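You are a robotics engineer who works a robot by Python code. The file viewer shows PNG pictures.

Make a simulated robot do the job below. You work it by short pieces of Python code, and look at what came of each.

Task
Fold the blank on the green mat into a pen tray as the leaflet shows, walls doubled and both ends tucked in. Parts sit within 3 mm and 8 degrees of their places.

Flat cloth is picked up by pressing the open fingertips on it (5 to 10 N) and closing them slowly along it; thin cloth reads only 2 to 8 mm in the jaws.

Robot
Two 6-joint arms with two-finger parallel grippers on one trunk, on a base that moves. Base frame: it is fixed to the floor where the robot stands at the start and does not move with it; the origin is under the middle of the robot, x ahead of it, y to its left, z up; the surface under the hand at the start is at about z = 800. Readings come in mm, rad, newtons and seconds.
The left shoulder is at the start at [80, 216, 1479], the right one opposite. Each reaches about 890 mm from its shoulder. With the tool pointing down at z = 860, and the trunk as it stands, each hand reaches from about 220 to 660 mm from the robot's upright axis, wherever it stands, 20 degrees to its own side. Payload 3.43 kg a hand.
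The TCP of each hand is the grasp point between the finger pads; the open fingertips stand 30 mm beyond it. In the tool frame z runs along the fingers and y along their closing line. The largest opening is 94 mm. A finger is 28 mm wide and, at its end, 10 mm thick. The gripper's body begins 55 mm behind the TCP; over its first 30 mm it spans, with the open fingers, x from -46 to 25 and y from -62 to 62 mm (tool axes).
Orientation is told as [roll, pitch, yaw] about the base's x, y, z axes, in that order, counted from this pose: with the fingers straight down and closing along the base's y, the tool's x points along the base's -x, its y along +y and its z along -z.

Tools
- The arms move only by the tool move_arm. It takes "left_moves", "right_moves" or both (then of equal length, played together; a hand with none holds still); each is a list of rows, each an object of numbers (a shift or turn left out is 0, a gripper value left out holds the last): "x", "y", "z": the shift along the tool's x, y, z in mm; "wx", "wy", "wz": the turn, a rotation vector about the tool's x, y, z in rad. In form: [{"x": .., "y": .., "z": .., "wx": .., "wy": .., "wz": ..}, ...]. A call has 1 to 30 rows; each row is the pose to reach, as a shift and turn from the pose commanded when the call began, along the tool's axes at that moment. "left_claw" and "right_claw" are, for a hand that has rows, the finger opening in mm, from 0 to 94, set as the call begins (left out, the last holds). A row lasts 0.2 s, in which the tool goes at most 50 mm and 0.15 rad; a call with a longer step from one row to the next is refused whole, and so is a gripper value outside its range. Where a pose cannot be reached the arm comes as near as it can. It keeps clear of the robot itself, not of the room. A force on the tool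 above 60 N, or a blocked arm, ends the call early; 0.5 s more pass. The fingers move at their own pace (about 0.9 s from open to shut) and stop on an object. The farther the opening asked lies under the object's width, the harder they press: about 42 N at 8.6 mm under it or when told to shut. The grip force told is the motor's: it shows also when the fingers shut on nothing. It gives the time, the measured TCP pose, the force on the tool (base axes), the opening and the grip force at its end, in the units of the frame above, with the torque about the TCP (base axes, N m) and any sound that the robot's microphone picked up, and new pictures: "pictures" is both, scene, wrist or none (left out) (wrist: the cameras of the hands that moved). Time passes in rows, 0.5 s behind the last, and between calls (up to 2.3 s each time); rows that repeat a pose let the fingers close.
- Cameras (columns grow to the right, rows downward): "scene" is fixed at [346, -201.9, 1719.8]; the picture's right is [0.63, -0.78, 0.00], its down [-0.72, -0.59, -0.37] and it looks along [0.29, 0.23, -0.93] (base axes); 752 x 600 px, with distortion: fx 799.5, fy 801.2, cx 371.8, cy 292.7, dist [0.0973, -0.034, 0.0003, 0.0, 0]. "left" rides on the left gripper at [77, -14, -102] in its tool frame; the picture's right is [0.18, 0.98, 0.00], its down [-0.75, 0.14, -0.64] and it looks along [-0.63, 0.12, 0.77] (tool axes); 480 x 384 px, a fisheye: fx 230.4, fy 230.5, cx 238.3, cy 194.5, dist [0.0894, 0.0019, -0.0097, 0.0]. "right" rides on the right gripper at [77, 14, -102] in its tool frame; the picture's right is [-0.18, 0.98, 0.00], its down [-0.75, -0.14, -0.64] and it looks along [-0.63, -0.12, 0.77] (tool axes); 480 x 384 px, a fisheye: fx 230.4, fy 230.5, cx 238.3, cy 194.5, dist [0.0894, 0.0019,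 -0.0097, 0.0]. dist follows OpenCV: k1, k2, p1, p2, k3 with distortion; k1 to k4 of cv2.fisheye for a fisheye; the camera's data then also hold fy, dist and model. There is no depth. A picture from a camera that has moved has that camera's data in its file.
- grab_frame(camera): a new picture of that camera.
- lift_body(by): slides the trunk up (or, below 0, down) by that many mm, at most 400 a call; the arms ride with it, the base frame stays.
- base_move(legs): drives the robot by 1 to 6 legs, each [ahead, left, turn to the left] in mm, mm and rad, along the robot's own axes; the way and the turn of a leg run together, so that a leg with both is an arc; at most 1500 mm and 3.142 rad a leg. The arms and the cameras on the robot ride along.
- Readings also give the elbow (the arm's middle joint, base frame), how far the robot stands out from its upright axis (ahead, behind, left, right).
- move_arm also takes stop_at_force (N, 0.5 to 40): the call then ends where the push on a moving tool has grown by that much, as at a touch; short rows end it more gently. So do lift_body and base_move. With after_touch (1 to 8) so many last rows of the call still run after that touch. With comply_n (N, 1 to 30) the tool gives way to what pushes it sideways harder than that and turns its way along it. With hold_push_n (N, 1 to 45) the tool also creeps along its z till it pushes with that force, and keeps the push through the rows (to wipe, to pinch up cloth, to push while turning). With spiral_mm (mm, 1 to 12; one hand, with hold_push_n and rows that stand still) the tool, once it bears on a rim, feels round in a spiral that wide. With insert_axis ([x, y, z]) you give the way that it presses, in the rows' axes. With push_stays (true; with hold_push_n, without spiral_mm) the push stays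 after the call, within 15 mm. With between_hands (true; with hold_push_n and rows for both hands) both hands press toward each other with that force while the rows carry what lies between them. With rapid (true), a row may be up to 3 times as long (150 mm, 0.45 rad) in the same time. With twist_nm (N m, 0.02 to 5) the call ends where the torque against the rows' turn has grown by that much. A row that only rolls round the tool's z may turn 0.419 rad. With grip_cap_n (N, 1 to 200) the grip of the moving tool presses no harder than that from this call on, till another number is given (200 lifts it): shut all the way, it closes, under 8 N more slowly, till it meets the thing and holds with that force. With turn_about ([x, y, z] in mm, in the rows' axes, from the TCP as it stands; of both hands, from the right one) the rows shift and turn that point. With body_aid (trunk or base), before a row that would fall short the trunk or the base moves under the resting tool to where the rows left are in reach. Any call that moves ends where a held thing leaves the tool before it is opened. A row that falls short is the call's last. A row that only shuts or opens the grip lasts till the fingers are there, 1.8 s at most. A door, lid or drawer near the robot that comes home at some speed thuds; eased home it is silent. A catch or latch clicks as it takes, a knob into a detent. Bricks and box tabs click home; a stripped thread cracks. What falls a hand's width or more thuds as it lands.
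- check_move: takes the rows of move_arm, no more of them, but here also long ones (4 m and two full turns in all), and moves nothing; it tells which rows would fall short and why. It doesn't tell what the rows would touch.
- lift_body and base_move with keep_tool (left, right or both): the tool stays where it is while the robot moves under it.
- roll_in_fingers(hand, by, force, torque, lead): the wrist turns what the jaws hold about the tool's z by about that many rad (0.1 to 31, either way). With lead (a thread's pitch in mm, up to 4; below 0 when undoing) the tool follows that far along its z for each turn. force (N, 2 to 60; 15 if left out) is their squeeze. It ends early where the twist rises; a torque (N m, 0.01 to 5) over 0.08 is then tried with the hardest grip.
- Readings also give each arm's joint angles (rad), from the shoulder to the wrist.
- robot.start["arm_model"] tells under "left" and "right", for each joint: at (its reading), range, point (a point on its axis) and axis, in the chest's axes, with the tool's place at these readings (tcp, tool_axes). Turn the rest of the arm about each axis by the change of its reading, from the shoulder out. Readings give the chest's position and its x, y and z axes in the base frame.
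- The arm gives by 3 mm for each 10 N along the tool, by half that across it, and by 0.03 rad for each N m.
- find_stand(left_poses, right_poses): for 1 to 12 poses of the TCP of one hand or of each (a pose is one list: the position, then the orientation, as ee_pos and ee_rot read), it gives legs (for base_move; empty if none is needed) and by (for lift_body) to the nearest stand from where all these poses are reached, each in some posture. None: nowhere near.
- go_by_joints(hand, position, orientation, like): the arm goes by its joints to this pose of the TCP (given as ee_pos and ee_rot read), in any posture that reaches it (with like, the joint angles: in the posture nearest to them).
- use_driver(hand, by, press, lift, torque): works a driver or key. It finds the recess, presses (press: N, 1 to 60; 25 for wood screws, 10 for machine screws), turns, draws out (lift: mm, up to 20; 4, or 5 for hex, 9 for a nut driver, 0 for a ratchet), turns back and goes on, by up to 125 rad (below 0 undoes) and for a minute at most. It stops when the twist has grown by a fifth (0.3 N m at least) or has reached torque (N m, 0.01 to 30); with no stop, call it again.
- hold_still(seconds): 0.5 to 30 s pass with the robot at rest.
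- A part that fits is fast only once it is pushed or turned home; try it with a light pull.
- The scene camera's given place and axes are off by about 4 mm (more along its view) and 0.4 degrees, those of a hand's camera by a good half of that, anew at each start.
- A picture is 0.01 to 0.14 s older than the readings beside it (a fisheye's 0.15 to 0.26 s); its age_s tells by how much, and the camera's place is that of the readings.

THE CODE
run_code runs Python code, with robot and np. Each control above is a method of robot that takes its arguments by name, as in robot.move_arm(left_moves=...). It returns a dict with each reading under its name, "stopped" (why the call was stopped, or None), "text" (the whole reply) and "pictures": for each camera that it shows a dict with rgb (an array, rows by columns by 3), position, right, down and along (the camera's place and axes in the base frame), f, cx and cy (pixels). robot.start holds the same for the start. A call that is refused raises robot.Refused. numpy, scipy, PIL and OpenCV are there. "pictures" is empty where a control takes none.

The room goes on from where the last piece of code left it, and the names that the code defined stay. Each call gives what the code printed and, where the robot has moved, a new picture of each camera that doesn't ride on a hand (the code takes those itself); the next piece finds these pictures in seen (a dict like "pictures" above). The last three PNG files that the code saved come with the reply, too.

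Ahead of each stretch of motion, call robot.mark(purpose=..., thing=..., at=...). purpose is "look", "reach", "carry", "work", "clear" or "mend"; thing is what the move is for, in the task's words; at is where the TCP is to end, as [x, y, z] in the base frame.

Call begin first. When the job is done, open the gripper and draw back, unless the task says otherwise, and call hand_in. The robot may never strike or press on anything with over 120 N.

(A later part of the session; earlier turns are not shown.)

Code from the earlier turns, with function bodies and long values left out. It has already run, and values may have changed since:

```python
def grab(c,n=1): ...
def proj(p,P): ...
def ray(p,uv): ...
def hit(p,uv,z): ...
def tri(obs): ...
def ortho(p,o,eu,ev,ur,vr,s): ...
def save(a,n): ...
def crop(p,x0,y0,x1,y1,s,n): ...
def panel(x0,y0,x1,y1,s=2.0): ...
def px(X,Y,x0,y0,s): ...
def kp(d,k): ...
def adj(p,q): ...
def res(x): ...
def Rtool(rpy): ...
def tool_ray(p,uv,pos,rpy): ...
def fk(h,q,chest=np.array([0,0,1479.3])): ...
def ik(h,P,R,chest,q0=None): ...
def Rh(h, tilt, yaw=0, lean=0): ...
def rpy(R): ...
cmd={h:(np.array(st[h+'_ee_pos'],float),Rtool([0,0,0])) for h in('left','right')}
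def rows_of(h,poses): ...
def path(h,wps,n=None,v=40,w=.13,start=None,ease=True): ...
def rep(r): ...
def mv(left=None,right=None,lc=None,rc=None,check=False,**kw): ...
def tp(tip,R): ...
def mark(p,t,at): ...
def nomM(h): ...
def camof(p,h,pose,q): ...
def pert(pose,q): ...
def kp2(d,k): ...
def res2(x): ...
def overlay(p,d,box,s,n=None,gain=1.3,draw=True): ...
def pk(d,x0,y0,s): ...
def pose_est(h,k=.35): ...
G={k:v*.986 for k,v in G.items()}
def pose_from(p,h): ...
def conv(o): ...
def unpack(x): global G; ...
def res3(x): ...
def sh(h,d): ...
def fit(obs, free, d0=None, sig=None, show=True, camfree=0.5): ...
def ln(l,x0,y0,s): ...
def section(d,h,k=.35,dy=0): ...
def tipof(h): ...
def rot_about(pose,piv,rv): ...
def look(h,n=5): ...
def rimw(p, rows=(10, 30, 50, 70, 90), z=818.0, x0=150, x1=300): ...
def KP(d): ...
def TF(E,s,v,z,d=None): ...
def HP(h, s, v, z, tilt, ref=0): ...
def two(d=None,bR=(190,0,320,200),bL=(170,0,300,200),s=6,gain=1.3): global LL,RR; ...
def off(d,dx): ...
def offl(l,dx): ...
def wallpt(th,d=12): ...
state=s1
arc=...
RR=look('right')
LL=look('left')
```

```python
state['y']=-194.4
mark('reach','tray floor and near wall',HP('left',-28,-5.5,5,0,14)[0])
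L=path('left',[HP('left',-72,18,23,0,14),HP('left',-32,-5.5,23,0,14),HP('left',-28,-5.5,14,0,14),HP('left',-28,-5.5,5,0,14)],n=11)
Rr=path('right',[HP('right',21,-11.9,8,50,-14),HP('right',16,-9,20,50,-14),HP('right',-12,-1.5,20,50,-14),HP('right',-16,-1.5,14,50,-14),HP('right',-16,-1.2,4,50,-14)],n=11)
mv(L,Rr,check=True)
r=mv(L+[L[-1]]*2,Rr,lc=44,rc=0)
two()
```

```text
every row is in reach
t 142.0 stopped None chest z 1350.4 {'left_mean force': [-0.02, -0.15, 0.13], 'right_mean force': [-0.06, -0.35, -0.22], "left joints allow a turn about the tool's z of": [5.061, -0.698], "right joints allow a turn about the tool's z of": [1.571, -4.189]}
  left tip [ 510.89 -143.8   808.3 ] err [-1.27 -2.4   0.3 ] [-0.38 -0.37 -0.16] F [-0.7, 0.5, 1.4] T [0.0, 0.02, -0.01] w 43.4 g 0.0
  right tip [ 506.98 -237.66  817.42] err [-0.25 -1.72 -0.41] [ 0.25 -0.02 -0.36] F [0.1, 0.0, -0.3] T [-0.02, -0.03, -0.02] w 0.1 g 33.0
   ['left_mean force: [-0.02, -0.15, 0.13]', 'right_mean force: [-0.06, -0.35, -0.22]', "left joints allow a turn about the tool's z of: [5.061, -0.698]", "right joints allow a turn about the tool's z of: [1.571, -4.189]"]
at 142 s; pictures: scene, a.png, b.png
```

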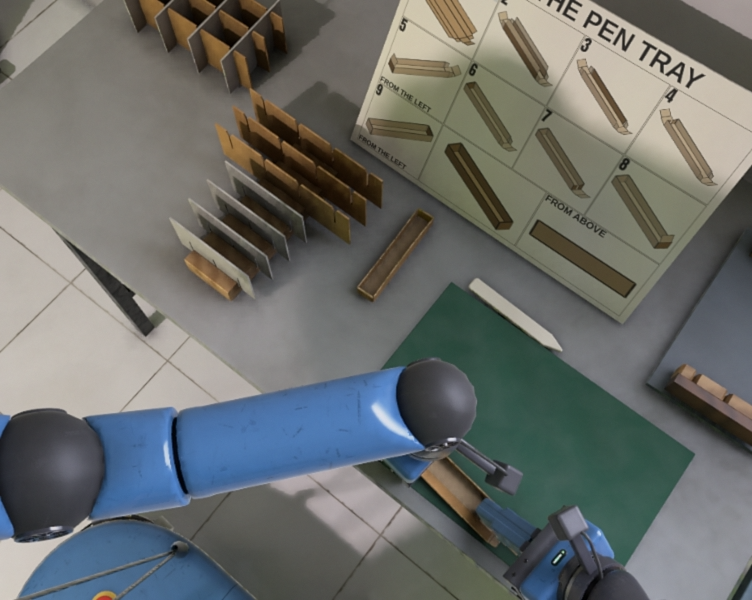

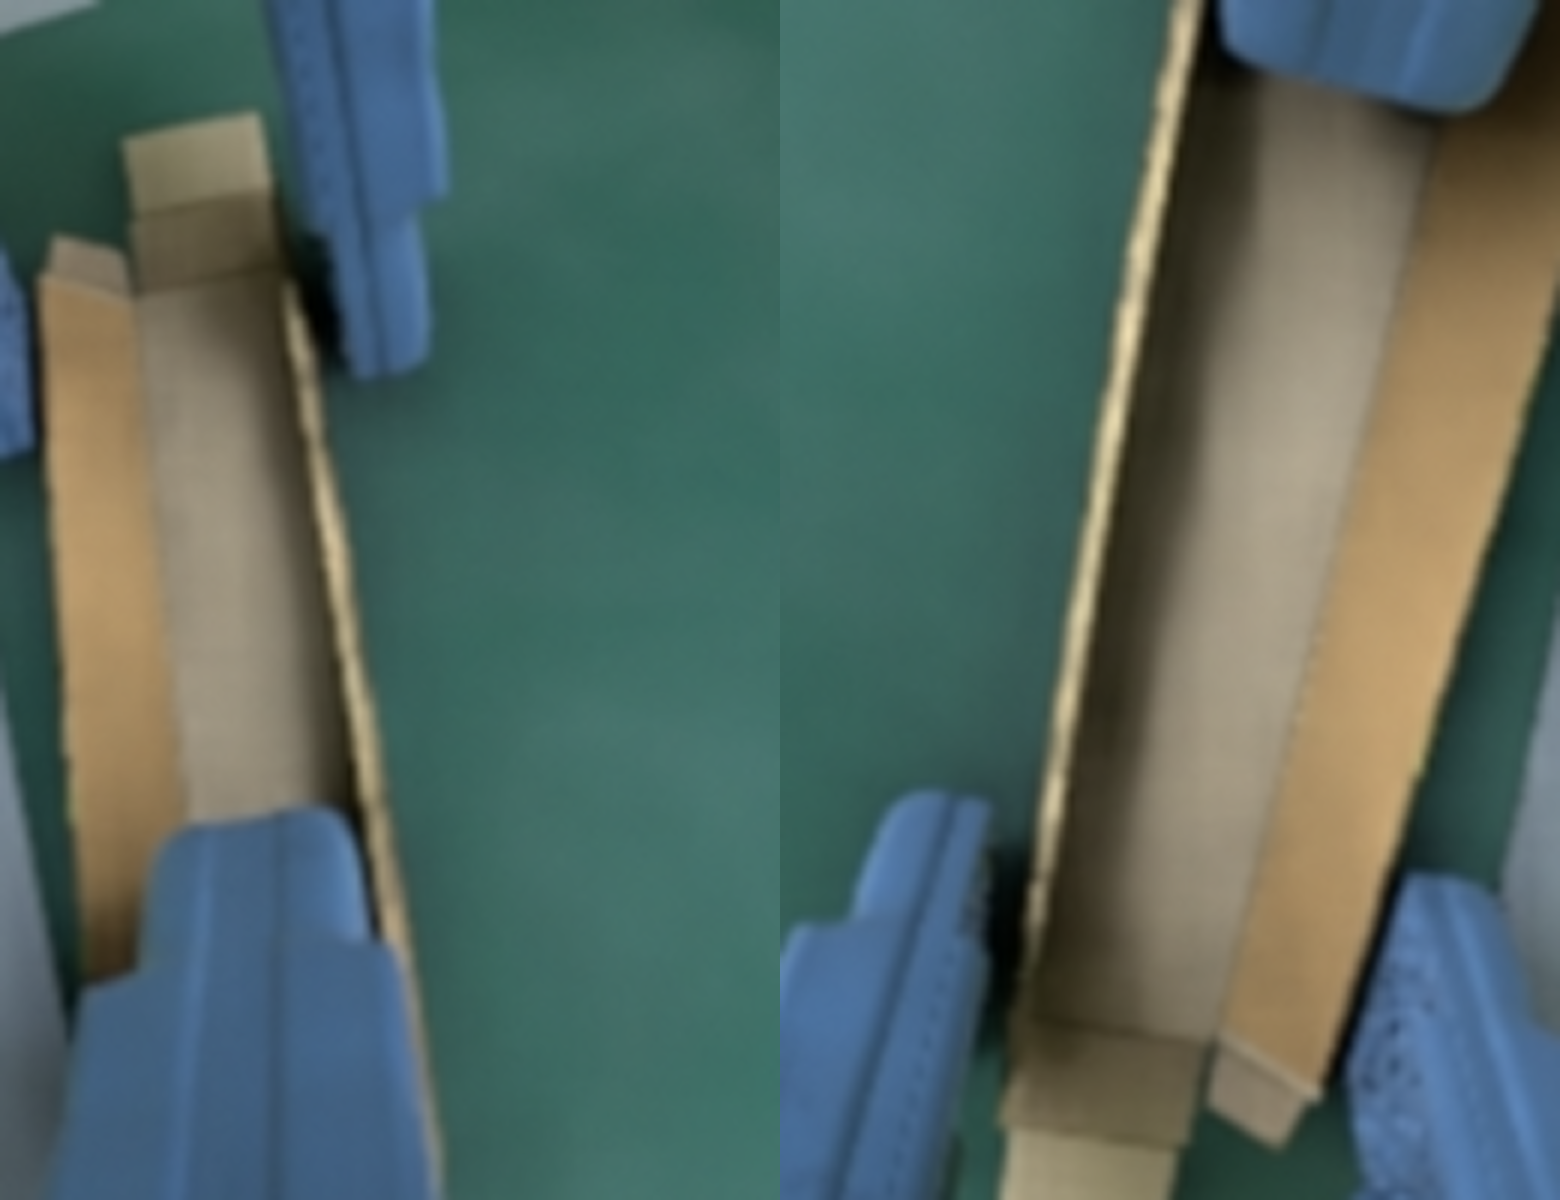

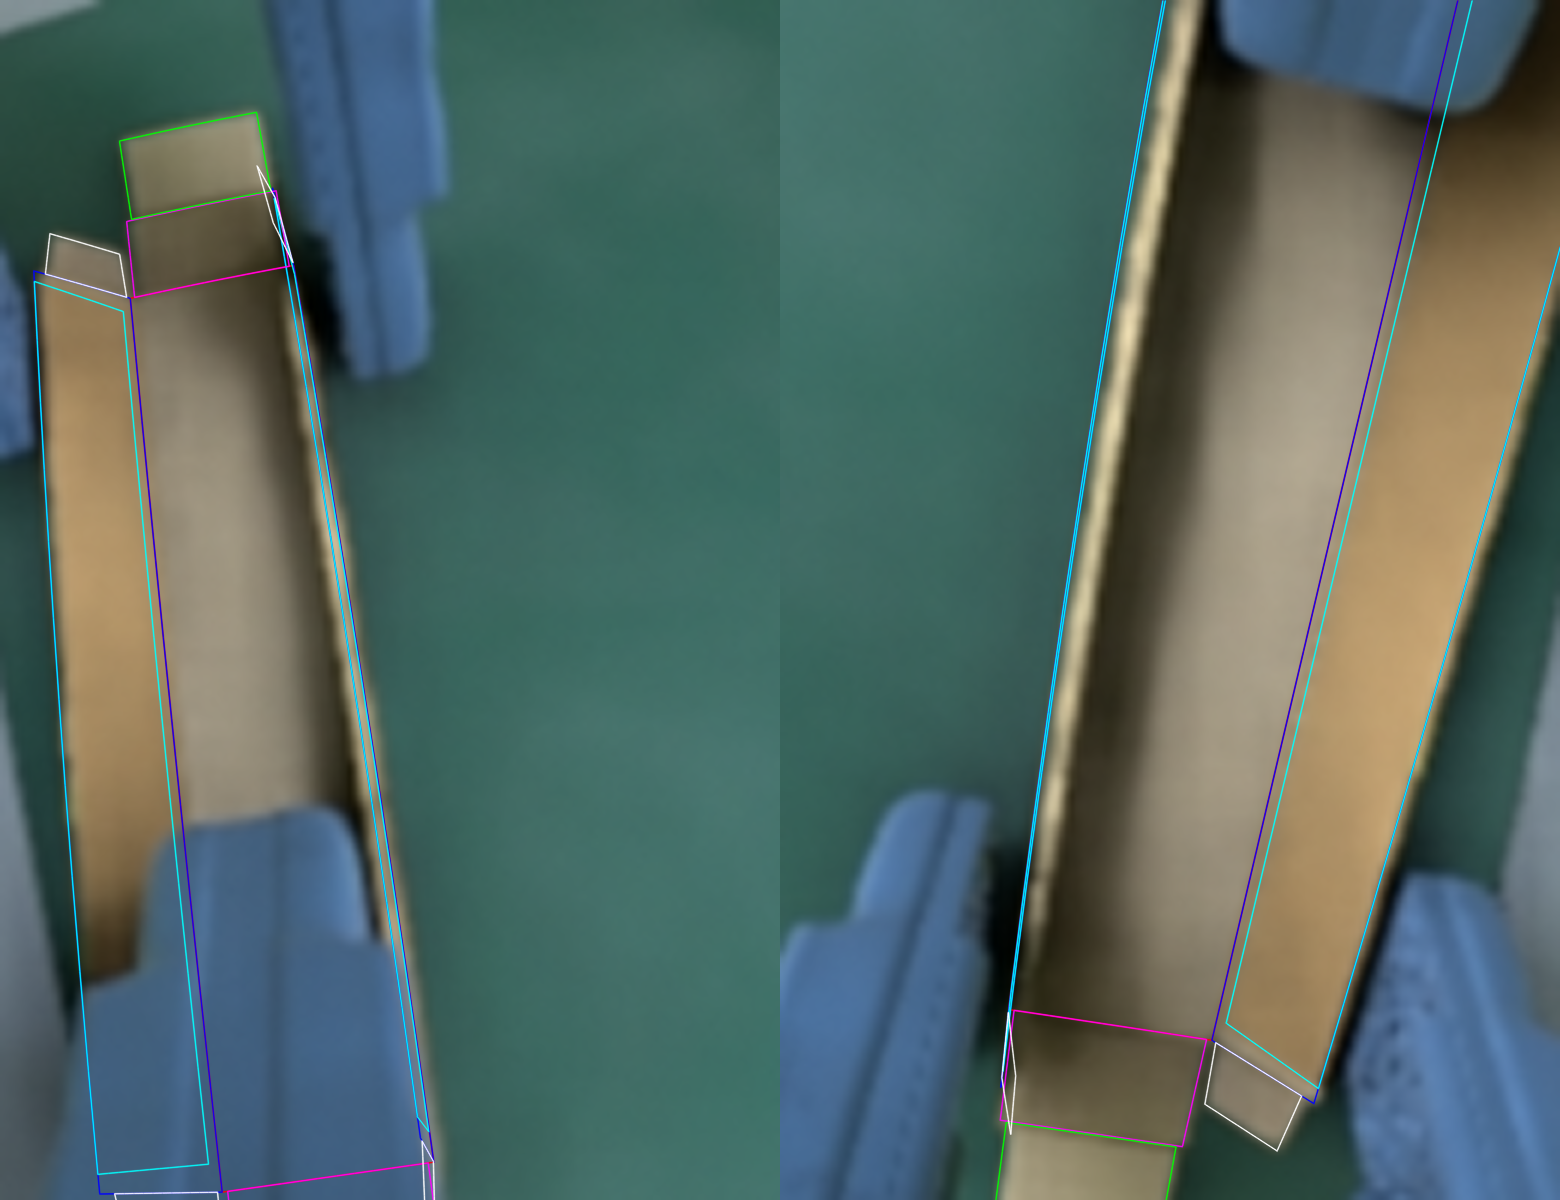

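```python
mark('work','near long wall',HP('left',-28,10,9.5,0,14)[0])
Rr=[HP('right',-16,-.3,2,50,-14),HP('right',-16,-.2,-1,50,-14),HP('right',-16,-.2,-4,50,-14)]
hw=21.7
L=[cmd['left']]*2+[HP('left',-28,-25.2+hw,4.6,0,14)]
for a in [39,45,52,60,70,80,88,93]:
    L.append(HP('left',-28,-12.2-15.6*np.cos(np.radians(a))+(1.2 if a<85 else .8)+hw,4.8+.92*15.6*(np.sin(np.radians(a))-np.sin(np.radians(39))),0,14))
r=mv(L+[L[-1]]*2,Rr)
state['wN']=92;state['wF']=96
two()
```

```text
t 145.1 stopped None chest z 1349.8 {'left_mean force': [-0.13, 0.35, -0.13], 'right_mean force': [-0.16, 0.04, 12.68], "left joints allow a turn about the tool's z of": [5.061, -0.698], "right joints allow a turn about the tool's z of": [1.571, -4.189]}
  left tip [ 526.99 -142.9   813.5 ] err [-1.71  0.11  0.4 ] [-0.38 -0.37 -0.16] F [-0.6, -0.2, -0.8] T [-0.05, 0.0, -0.02] w 43.5 g 0.2
  right tip [ 507.94 -236.89  813.13] err [-0.35 -1.02  3.09] [ 0.74 -0.33 -0.27] F [0.3, -0.5, 11.7] T [0.19, 0.0, 0.02] w 0.1 g 32.6
   ['left_mean force: [-0.13, 0.35, -0.13]', 'right_mean force: [-0.16, 0.04, 12.68]', "left joints allow a turn about the tool's z of: [5.061, -0.698]", "right joints allow a turn about the tool's z of: [1.571, -4.189]"]
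at 145 s; pictures: scene, a.png, b.png
```

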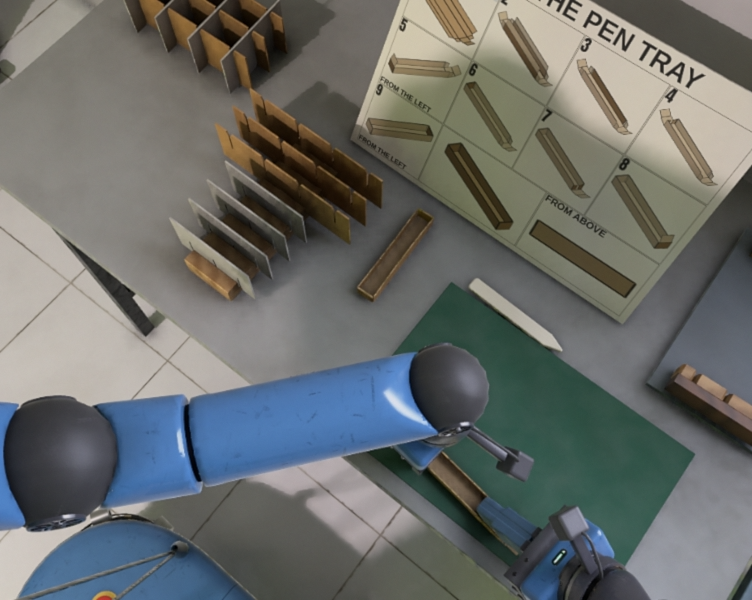

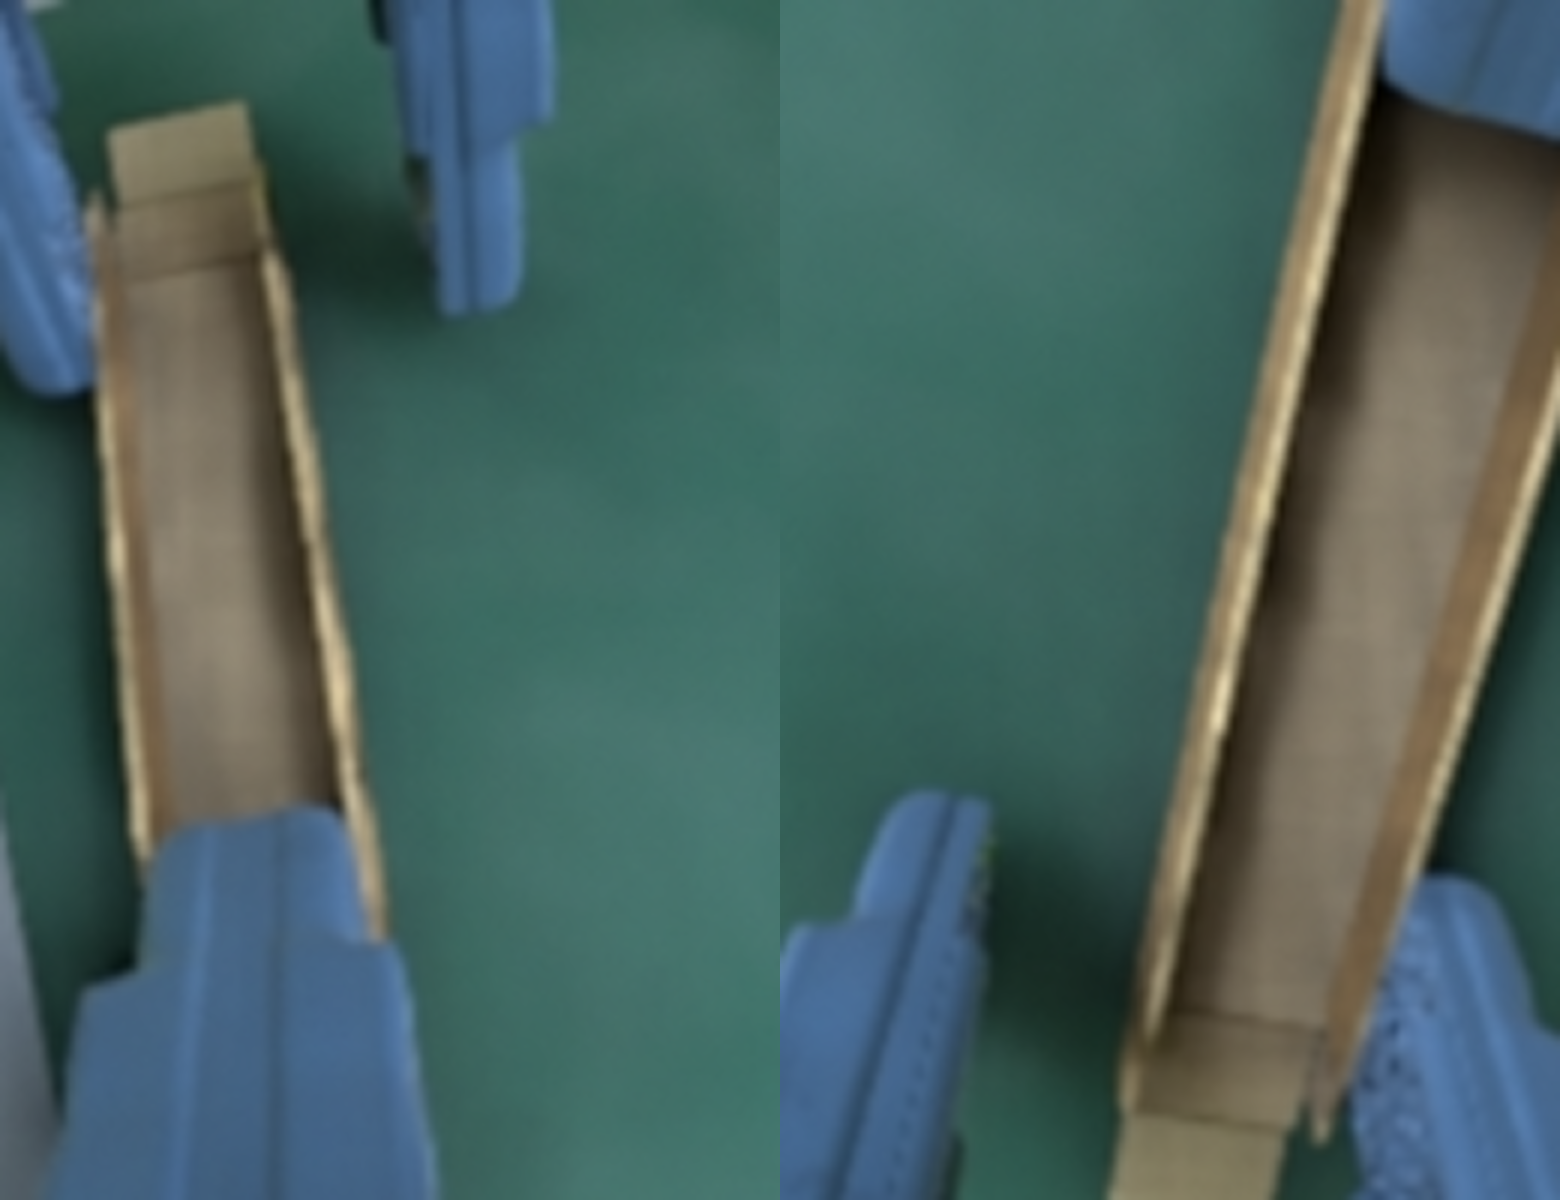

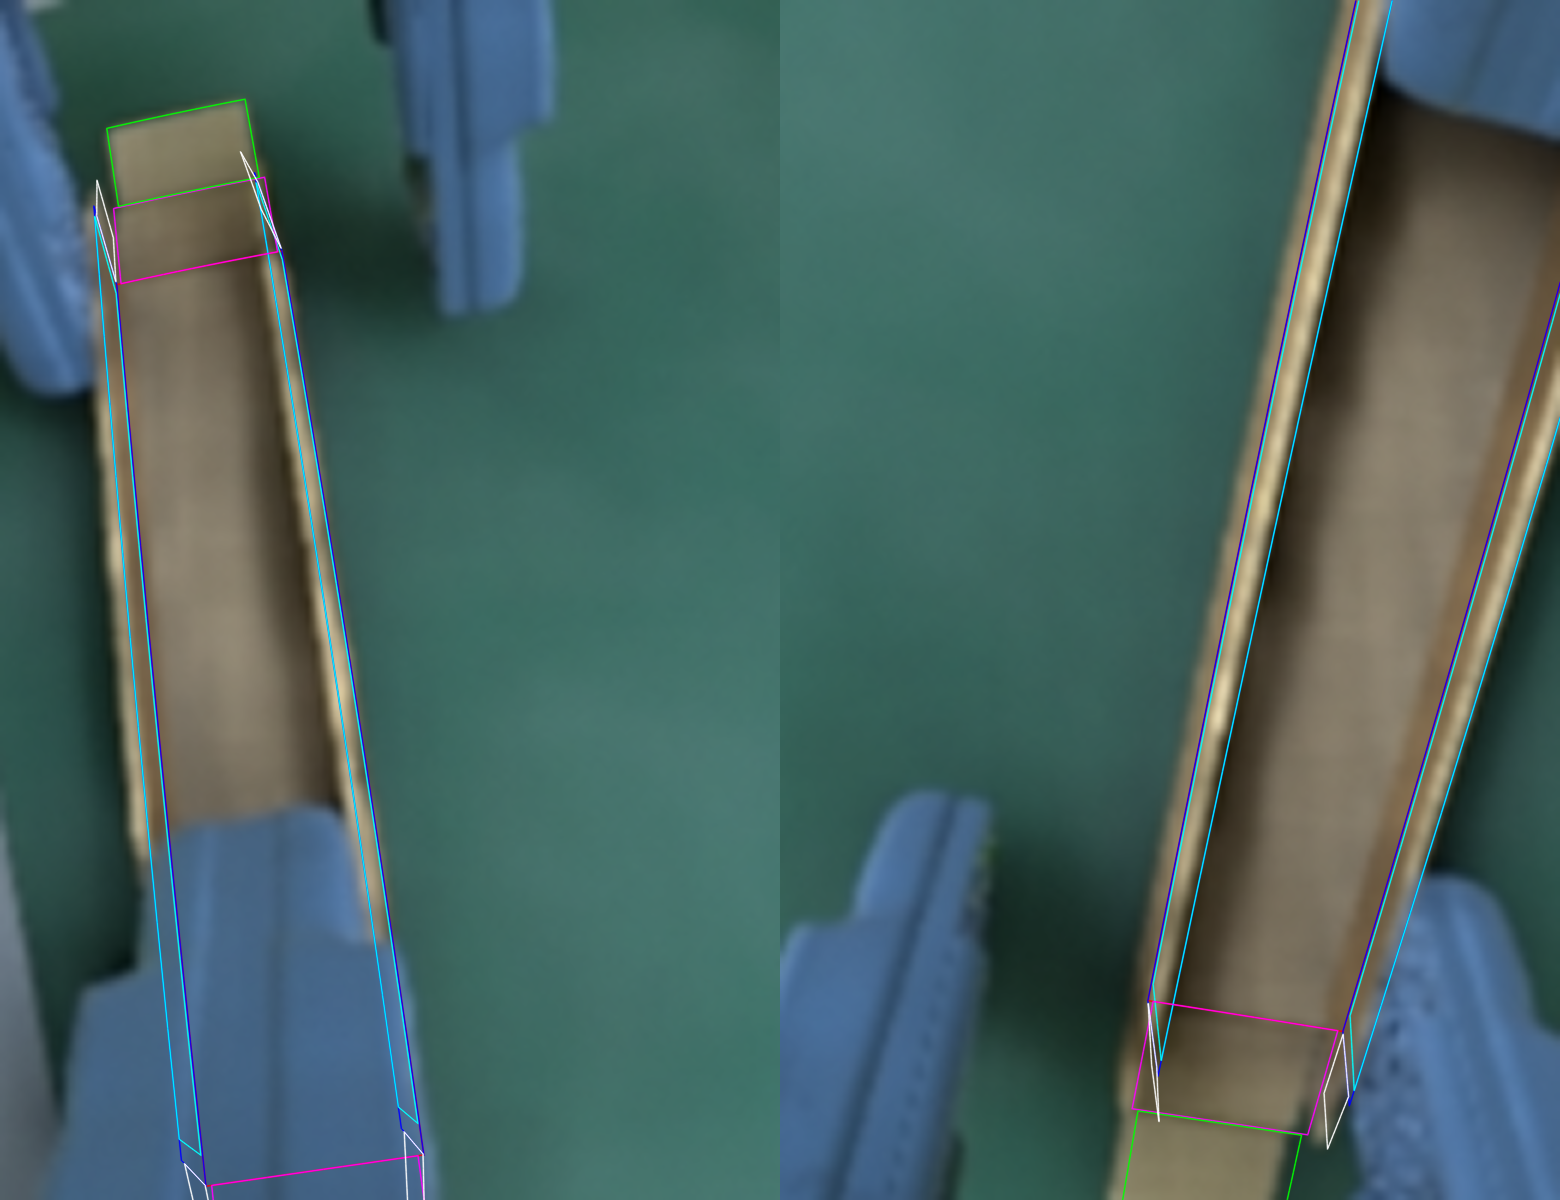

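```python
save(np.hstack([overlay(RR,state,(190,5,260,75),11,None,1.5,False),overlay(LL,state,(210,145,290,225),11,None,1.5,False)[:770]]),'a.png')
```

```text
at 145 s; pictures: a.png
```

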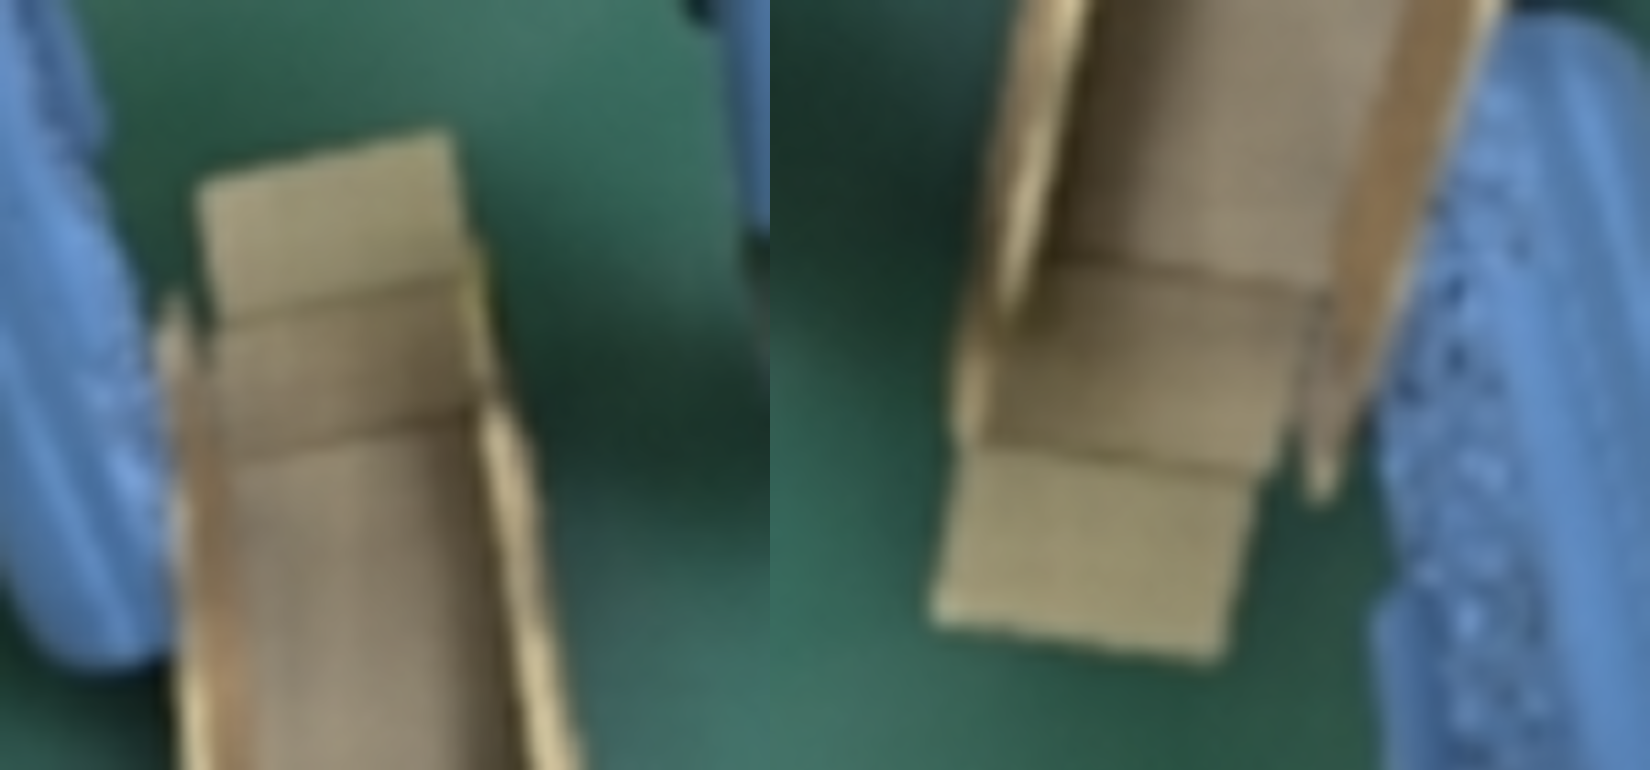

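```python
oR=(RR,pk({'tLN':(195,184),'tLF':(449,127),'sLN':(220,328),'aoLN':(178,292),'aoLF':(472,238)},190,5,11),
    ln([('bLN','bLF',(260,455),(450,412)),('eLN','eLF',(260,320),(440,280))],190,5,11)+ln([('mLN','mRN',(112,560),(135,800)),('mLF','mRF',(305,450),(340,690))],190,0,6))
oL=(LL,pk(off({'tLF':(929,622),'tLN':(1222,664),'sLN':(1256,480),'eLN':(1270,478),'aoLN':(1320,503),'aoLF':(965,445)},770),210,145,11),
    ln(offl([('bLN','bLF',(1080,262),(1290,297)),('eLN','eLF',(1020,450),(1220,474))],770),210,145,11)+ln(offl([('mLF','mRF',(1375,30),(1218,710)),('mLN','mRN',(1530,490),(1450,750))],780),170,0,6))
state['aLF']=3
d=fit([oR,oL],['x','y','z','yaw','wN','wF','eL','tL','aLN','aLF'],sig={'z':.3},camfree=.3)
state.update(d)
save(np.hstack([overlay(RR,state,(190,5,260,75),11,None,1.5),overlay(LL,state,(210,145,290,225),11,None,1.5)[:770]]),'a.png')
```

```text
x=512.4(0.5) y=-194.2(0.4) z=802.3(0.3) yaw=-96.2(0.2) wN=89.2(1.6) wF=91.2(1.7) eL=2.4(1.1) tL=15.7(2.6) aLN=2.1(2.5) aLF=4.4(2.5) rms 1.15 [ 0.66  0.16  0.2  -0.66 -0.16  0.2 ]
at 145 s; pictures: a.png
```

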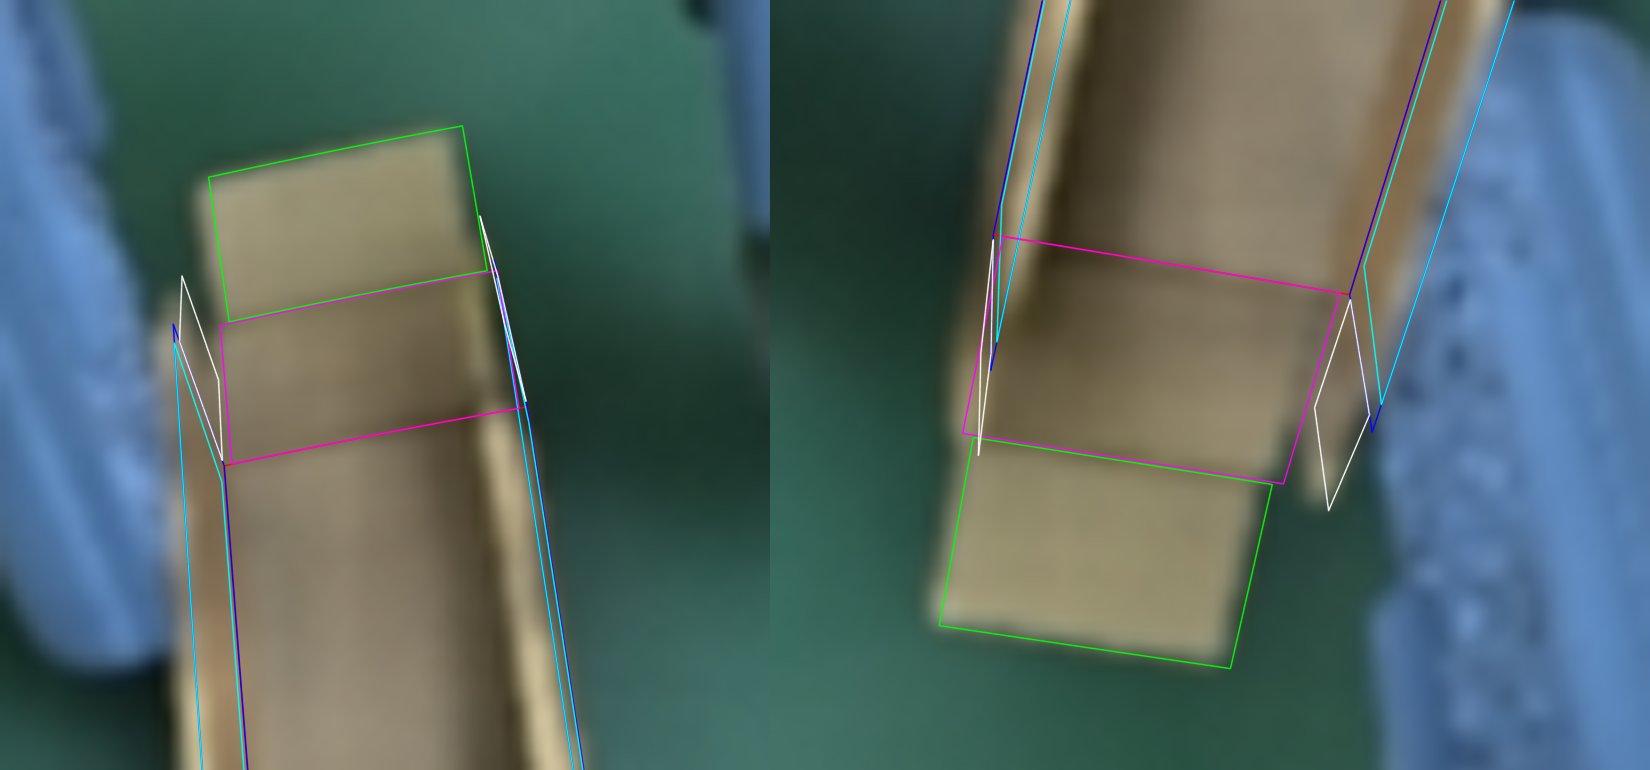

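```python
state['z']=802.6
mark('reach','left ears',HP('left',3.4,.6,7.2,-3,14)[0])
L=path('left',[HP('left',-20,2,9,0,14),HP('left',-8,.6,8,-2,14),HP('left',3.4,.6,7.2,-3,14)],n=5)
r=mv(L+[L[-1]]*2)
def endv(E,s=11,w=70,h=70,gain=1.5,d=None,sc=4,zc=8):
    global RR,LL,BR,BL
    RR=look('right');LL=look('left');d=d or state
    def bx(p,w,h):
        c=proj(p,[TF(E,sc,0,zc)])[0];x0=int(np.clip(c[0]-w/2,0,480-w));y0=int(np.clip(c[1]-h/2,0,384-h));return (x0,y0,x0+w,y0+h)
    BR=bx(RR,w,h);BL=bx(LL,w,h);print(BR,BL)
    for n,dr in(('a.png',False),('b.png',True)):
        save(np.hstack([overlay(RR,d,BR,s,None,gain,dr),overlay(LL,d,BL,s,None,gain,dr)]),n)
endv('L')
```

```text
t 146.6 stopped None chest z 1349.8 {'left_mean force': [0.14, -0.18, 0.35], 'right_mean force': [0.1, 0.1, 12.53], "left joints allow a turn about the tool's z of": [5.061, -0.873]}
  left tip [ 521.73 -111.82  811.33] err [-0.47 -1.15  0.41] [-0.34 -0.31  0.05] F [0.1, 0.6, -0.1] T [-0.02, -0.02, -0.01] w 43.5 g 0.0
  right tip [ 507.93 -237.07  813.03] err [-0.35 -1.12  3.09] [ 0.51 -0.31 -0.27] F [0.2, 0.3, 12.0] T [0.19, 0.02, 0.02] w 0.1 g 32.5
   ['left_mean force: [0.14, -0.18, 0.35]', 'right_mean force: [0.1, 0.1, 12.53]', "left joints allow a turn about the tool's z of: [5.061, -0.873]"]
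(186, 0, 256, 70) (205, 105, 275, 175)
at 147 s; pictures: scene, a.png, b.png
```

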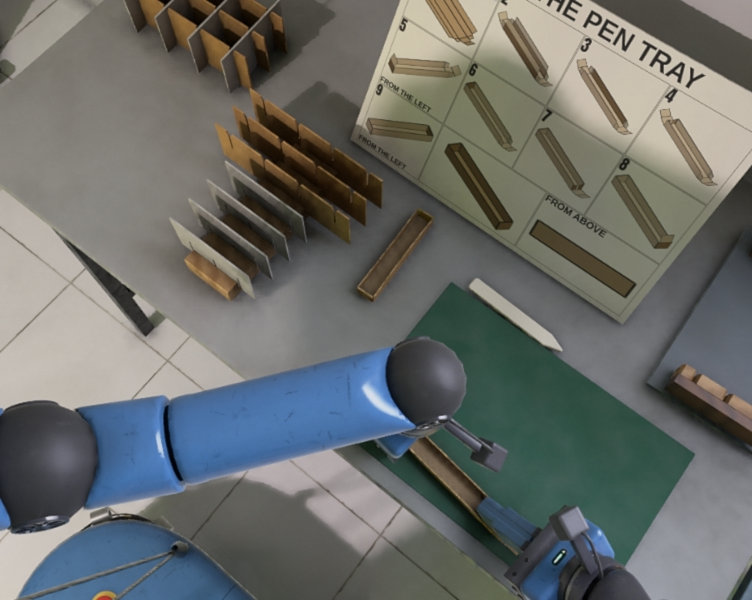

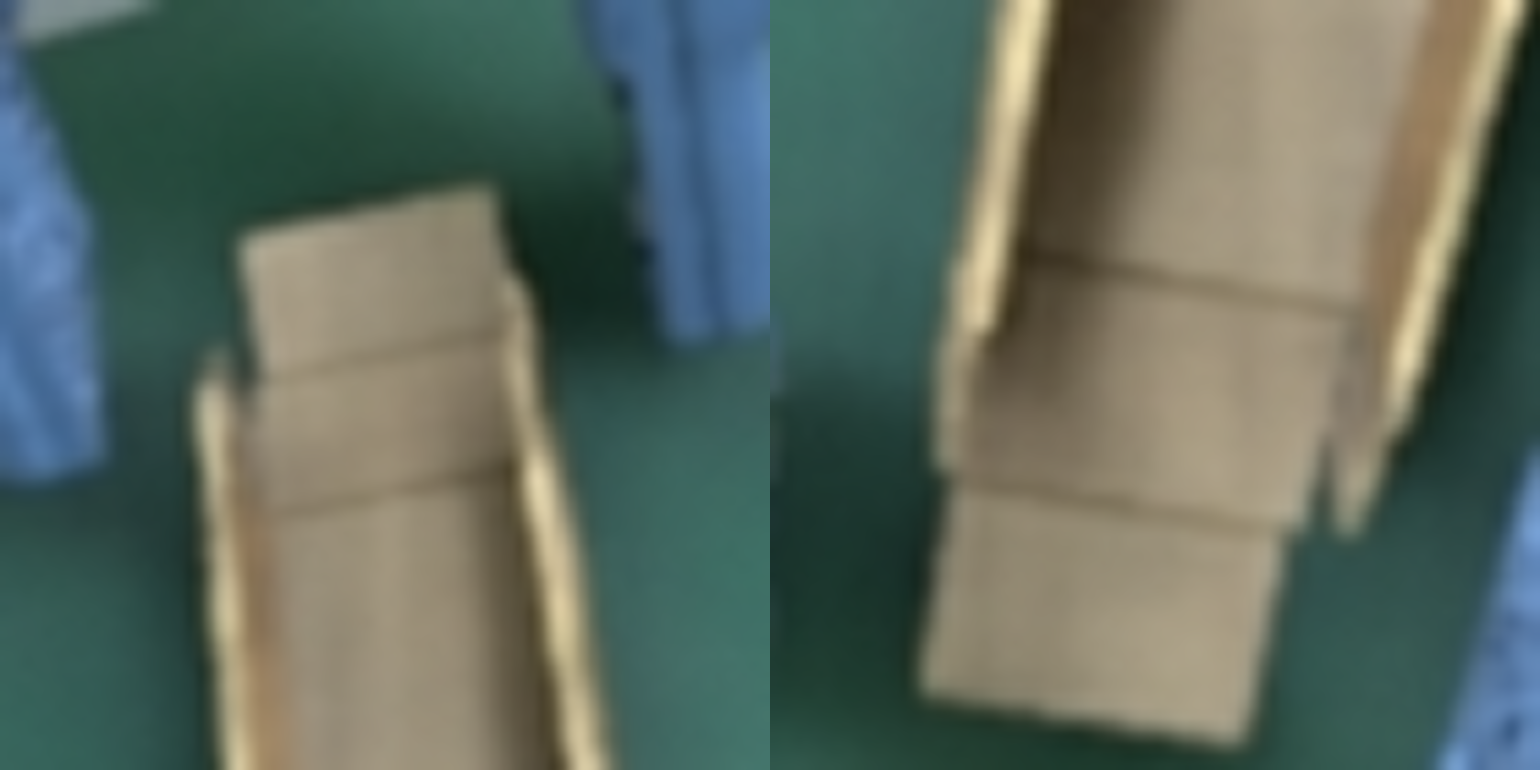

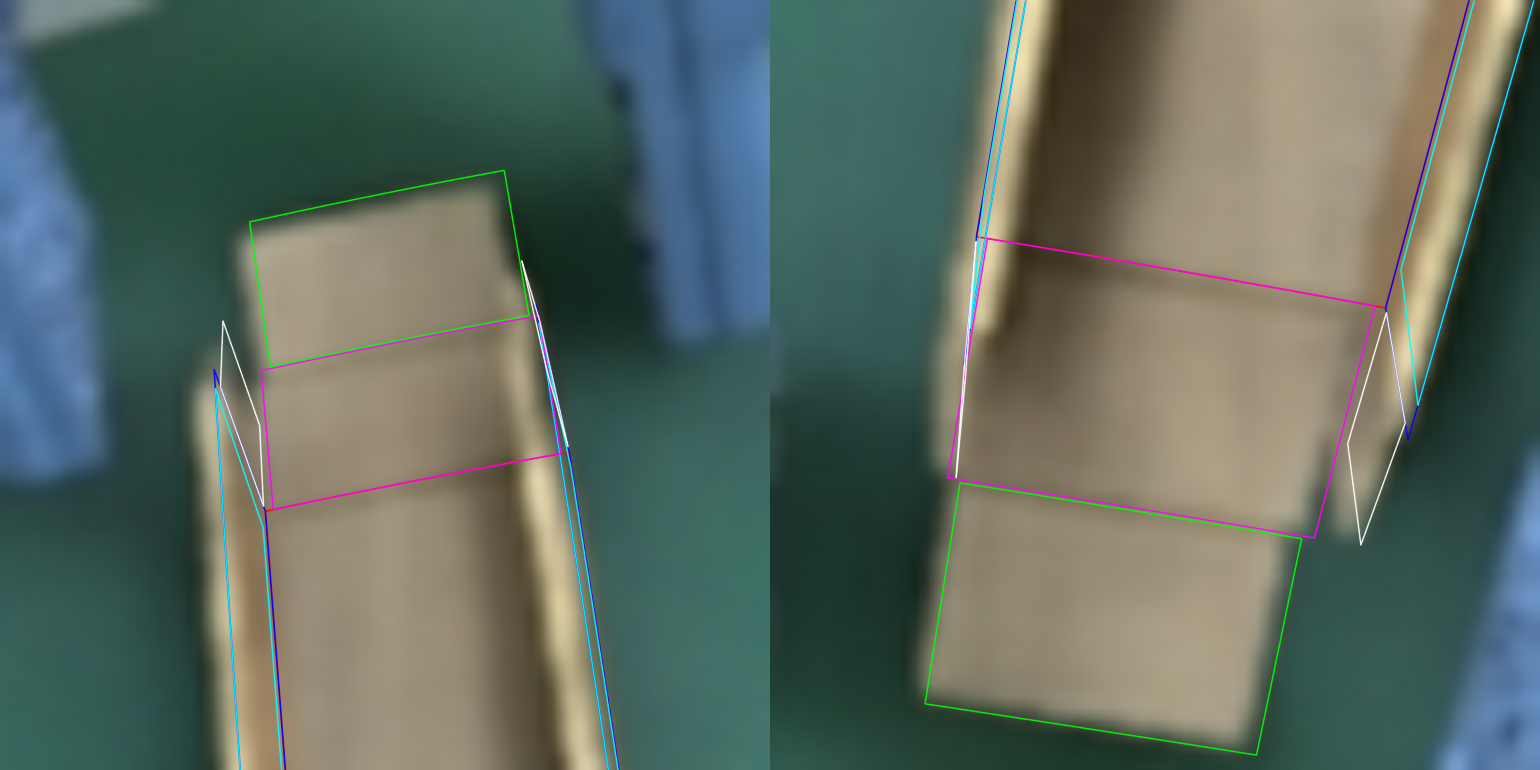

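```python
mark('work','left ears',HP('left',-.8,.7,7.2,-3,14)[0])
r=mv([cmd['left']]*9+[HP('left',3.2,.7,7.2,-3,14)]*3,lc=0,grip_cap_n=7)
state['aLN']=state['aLF']=70
endv('L')
```

```text
t 152.0 stopped None chest z 1349.8 {'left_mean force': [-0.3, -0.08, 0.01], 'right_mean force': [-0.25, -0.04, 12.2], "left joints allow a turn about the tool's z of": [5.061, -0.873]}
  left tip [ 521.76 -111.77  811.53] err [-0.44 -0.84  0.61] [-0.44 -0.18  0.05] F [-0.1, -0.1, -0.1] T [0.0, 0.01, 0.01] w 0.0 g 16.1
  right tip [ 507.93 -237.07  813.03] err [-0.35 -1.12  3.09] [ 0.51 -0.31 -0.27] F [0.5, -0.1, 12.4] T [0.2, -0.03, 0.03] w 0.1 g 33.2
   ['left_mean force: [-0.3, -0.08, 0.01]', 'right_mean force: [-0.25, -0.04, 12.2]', "left joints allow a turn about the tool's z of: [5.061, -0.873]"]
(186, 0, 256, 70) (205, 106, 275, 176)
at 152 s; pictures: scene, a.png, b.png
```

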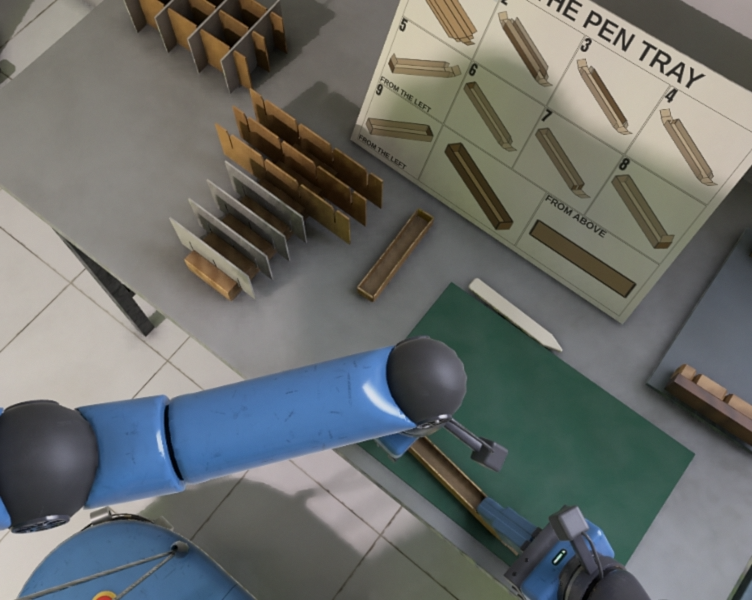

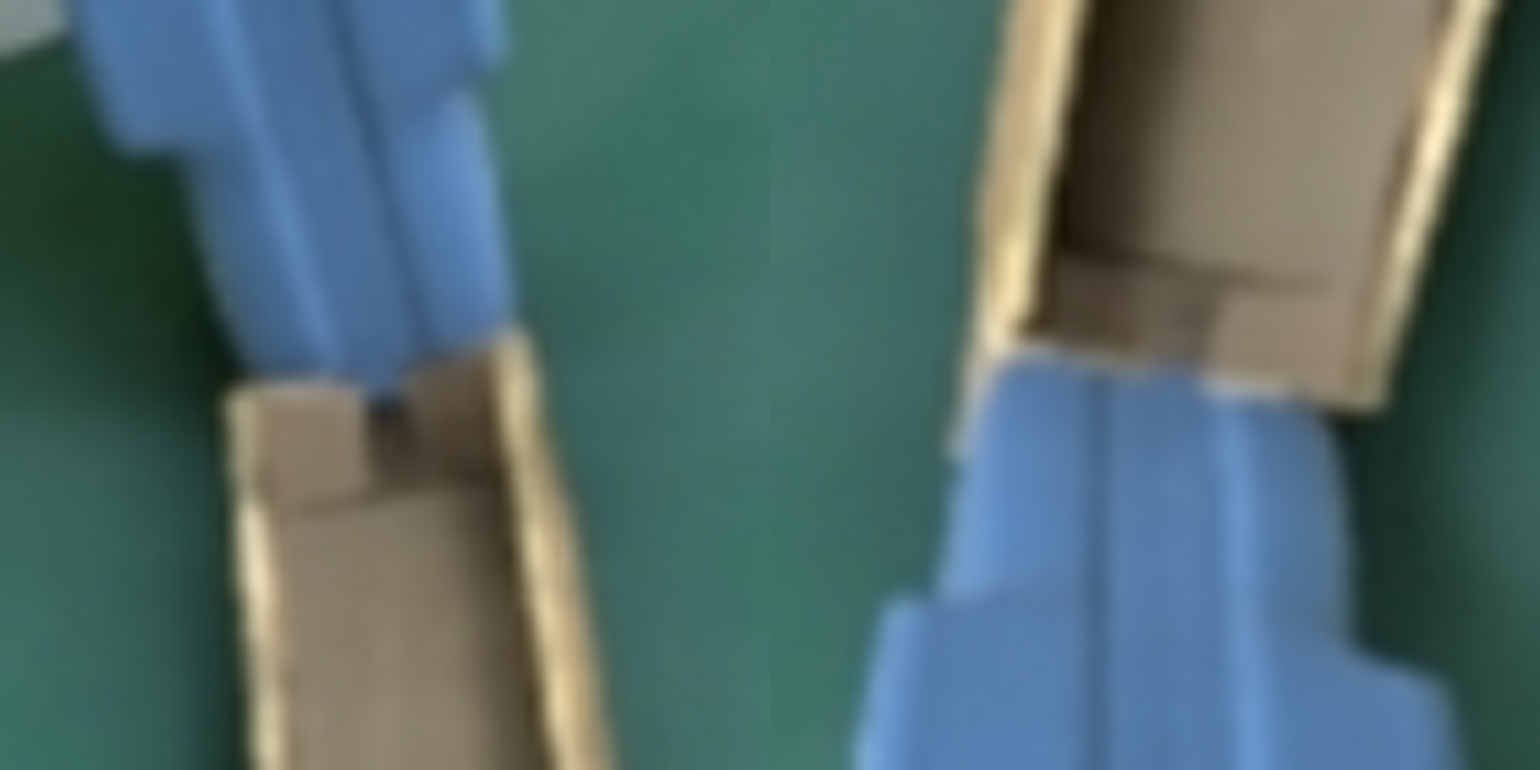

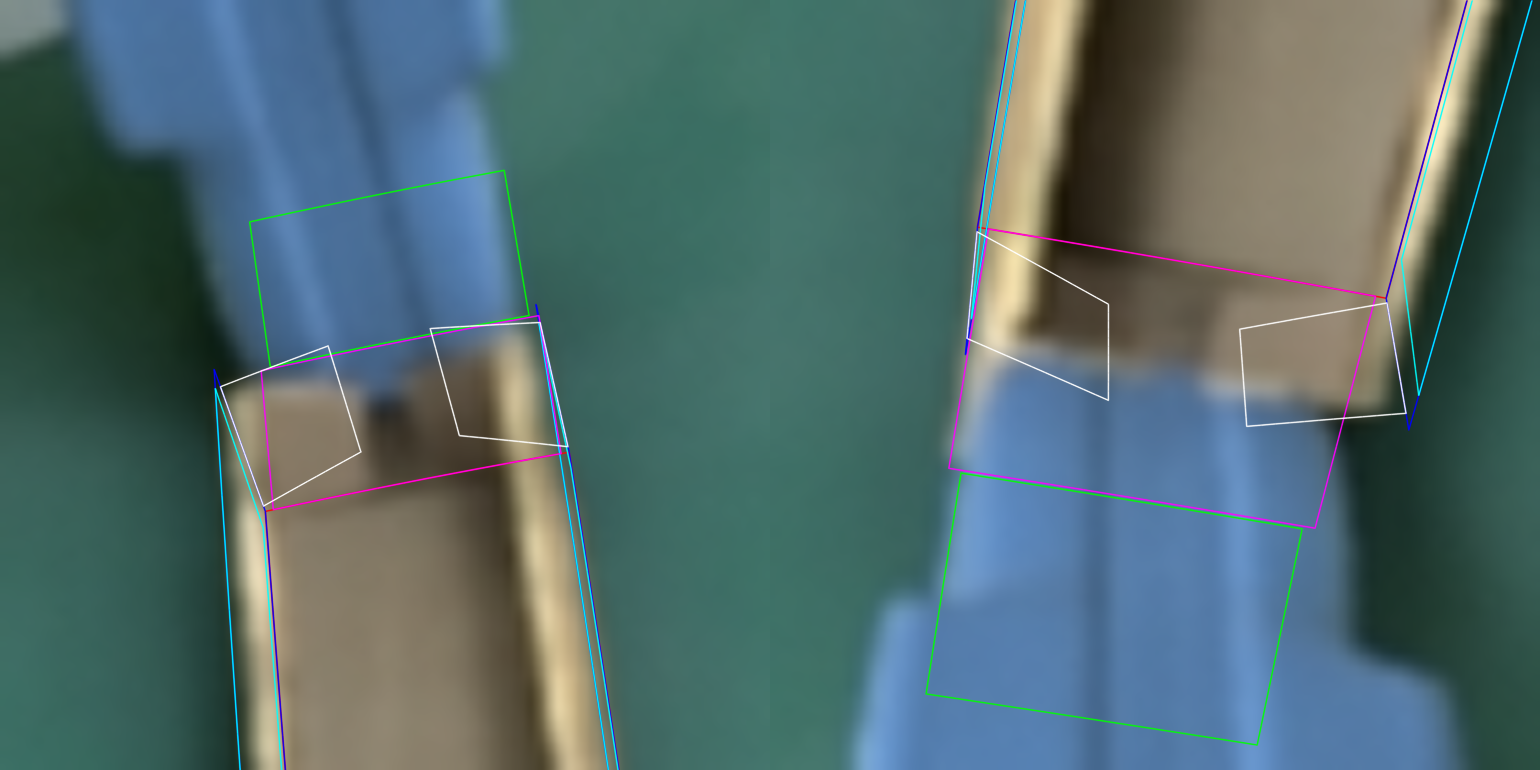

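```python
print(r['text'][:1500])
RR=look('right',12);LL=look('left',12)
save(np.hstack([overlay(RR,state,(200,20,245,60),18,None,1.7,False),overlay(LL,state,(218,118,268,158),18,None,1.7,False)]),'a.png')
```

```text
t: 152.0
left_ee_pos: [521.5, -113.1, 841.5]
left_ee_rot: [-0.004, -0.045, 1.464]
left_wrist_force: [-0.1, -0.1, -0.1]
left_mean force: [-0.3, -0.08, 0.01]
left_wrist_torque: [0.0, 0.01, 0.01]
left_grip_width: 0.0
left_grasp_force: 16.1
left_joint angles: [-0.656, 0.606, 0.0, 0.998, -0.044, -1.625, 2.119]
left_elbow: [266.7, 71.0, 1071.4]
right_ee_pos: [505.5, -260.1, 832.1]
right_ee_rot: [0.007, 0.882, -1.667]
right_wrist_force: [0.5, -0.1, 12.4]
right_mean force: [-0.25, -0.04, 12.2]
right_wrist_torque: [0.2, -0.03, 0.03]
right_grip_width: 0.1
right_grasp_force: 33.2
right_joint angles: [0.457, 0.297, 0.0, 1.229, 0.845, -1.812, 1.302]
right_elbow: [206.4, -275.9, 1014.9]
left joints allow a turn about the tool's z of: [5.061, -0.873]
trunk travel left (down, up): [-681.0, 159.0]
robot x, y, heading: [-3.6, 0.9, 0.006]
stands out: [573.0, 332.0, 314.0, 479.0]
chest position: [-1.7, 0.8, 1349.8]
chest axes: [[1.0, 0.0, 0.0009], [0.0, 1.0, -0.0005], [-0.0009, 0.0005, 1.0]]
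at 152 s; pictures: a.png
```

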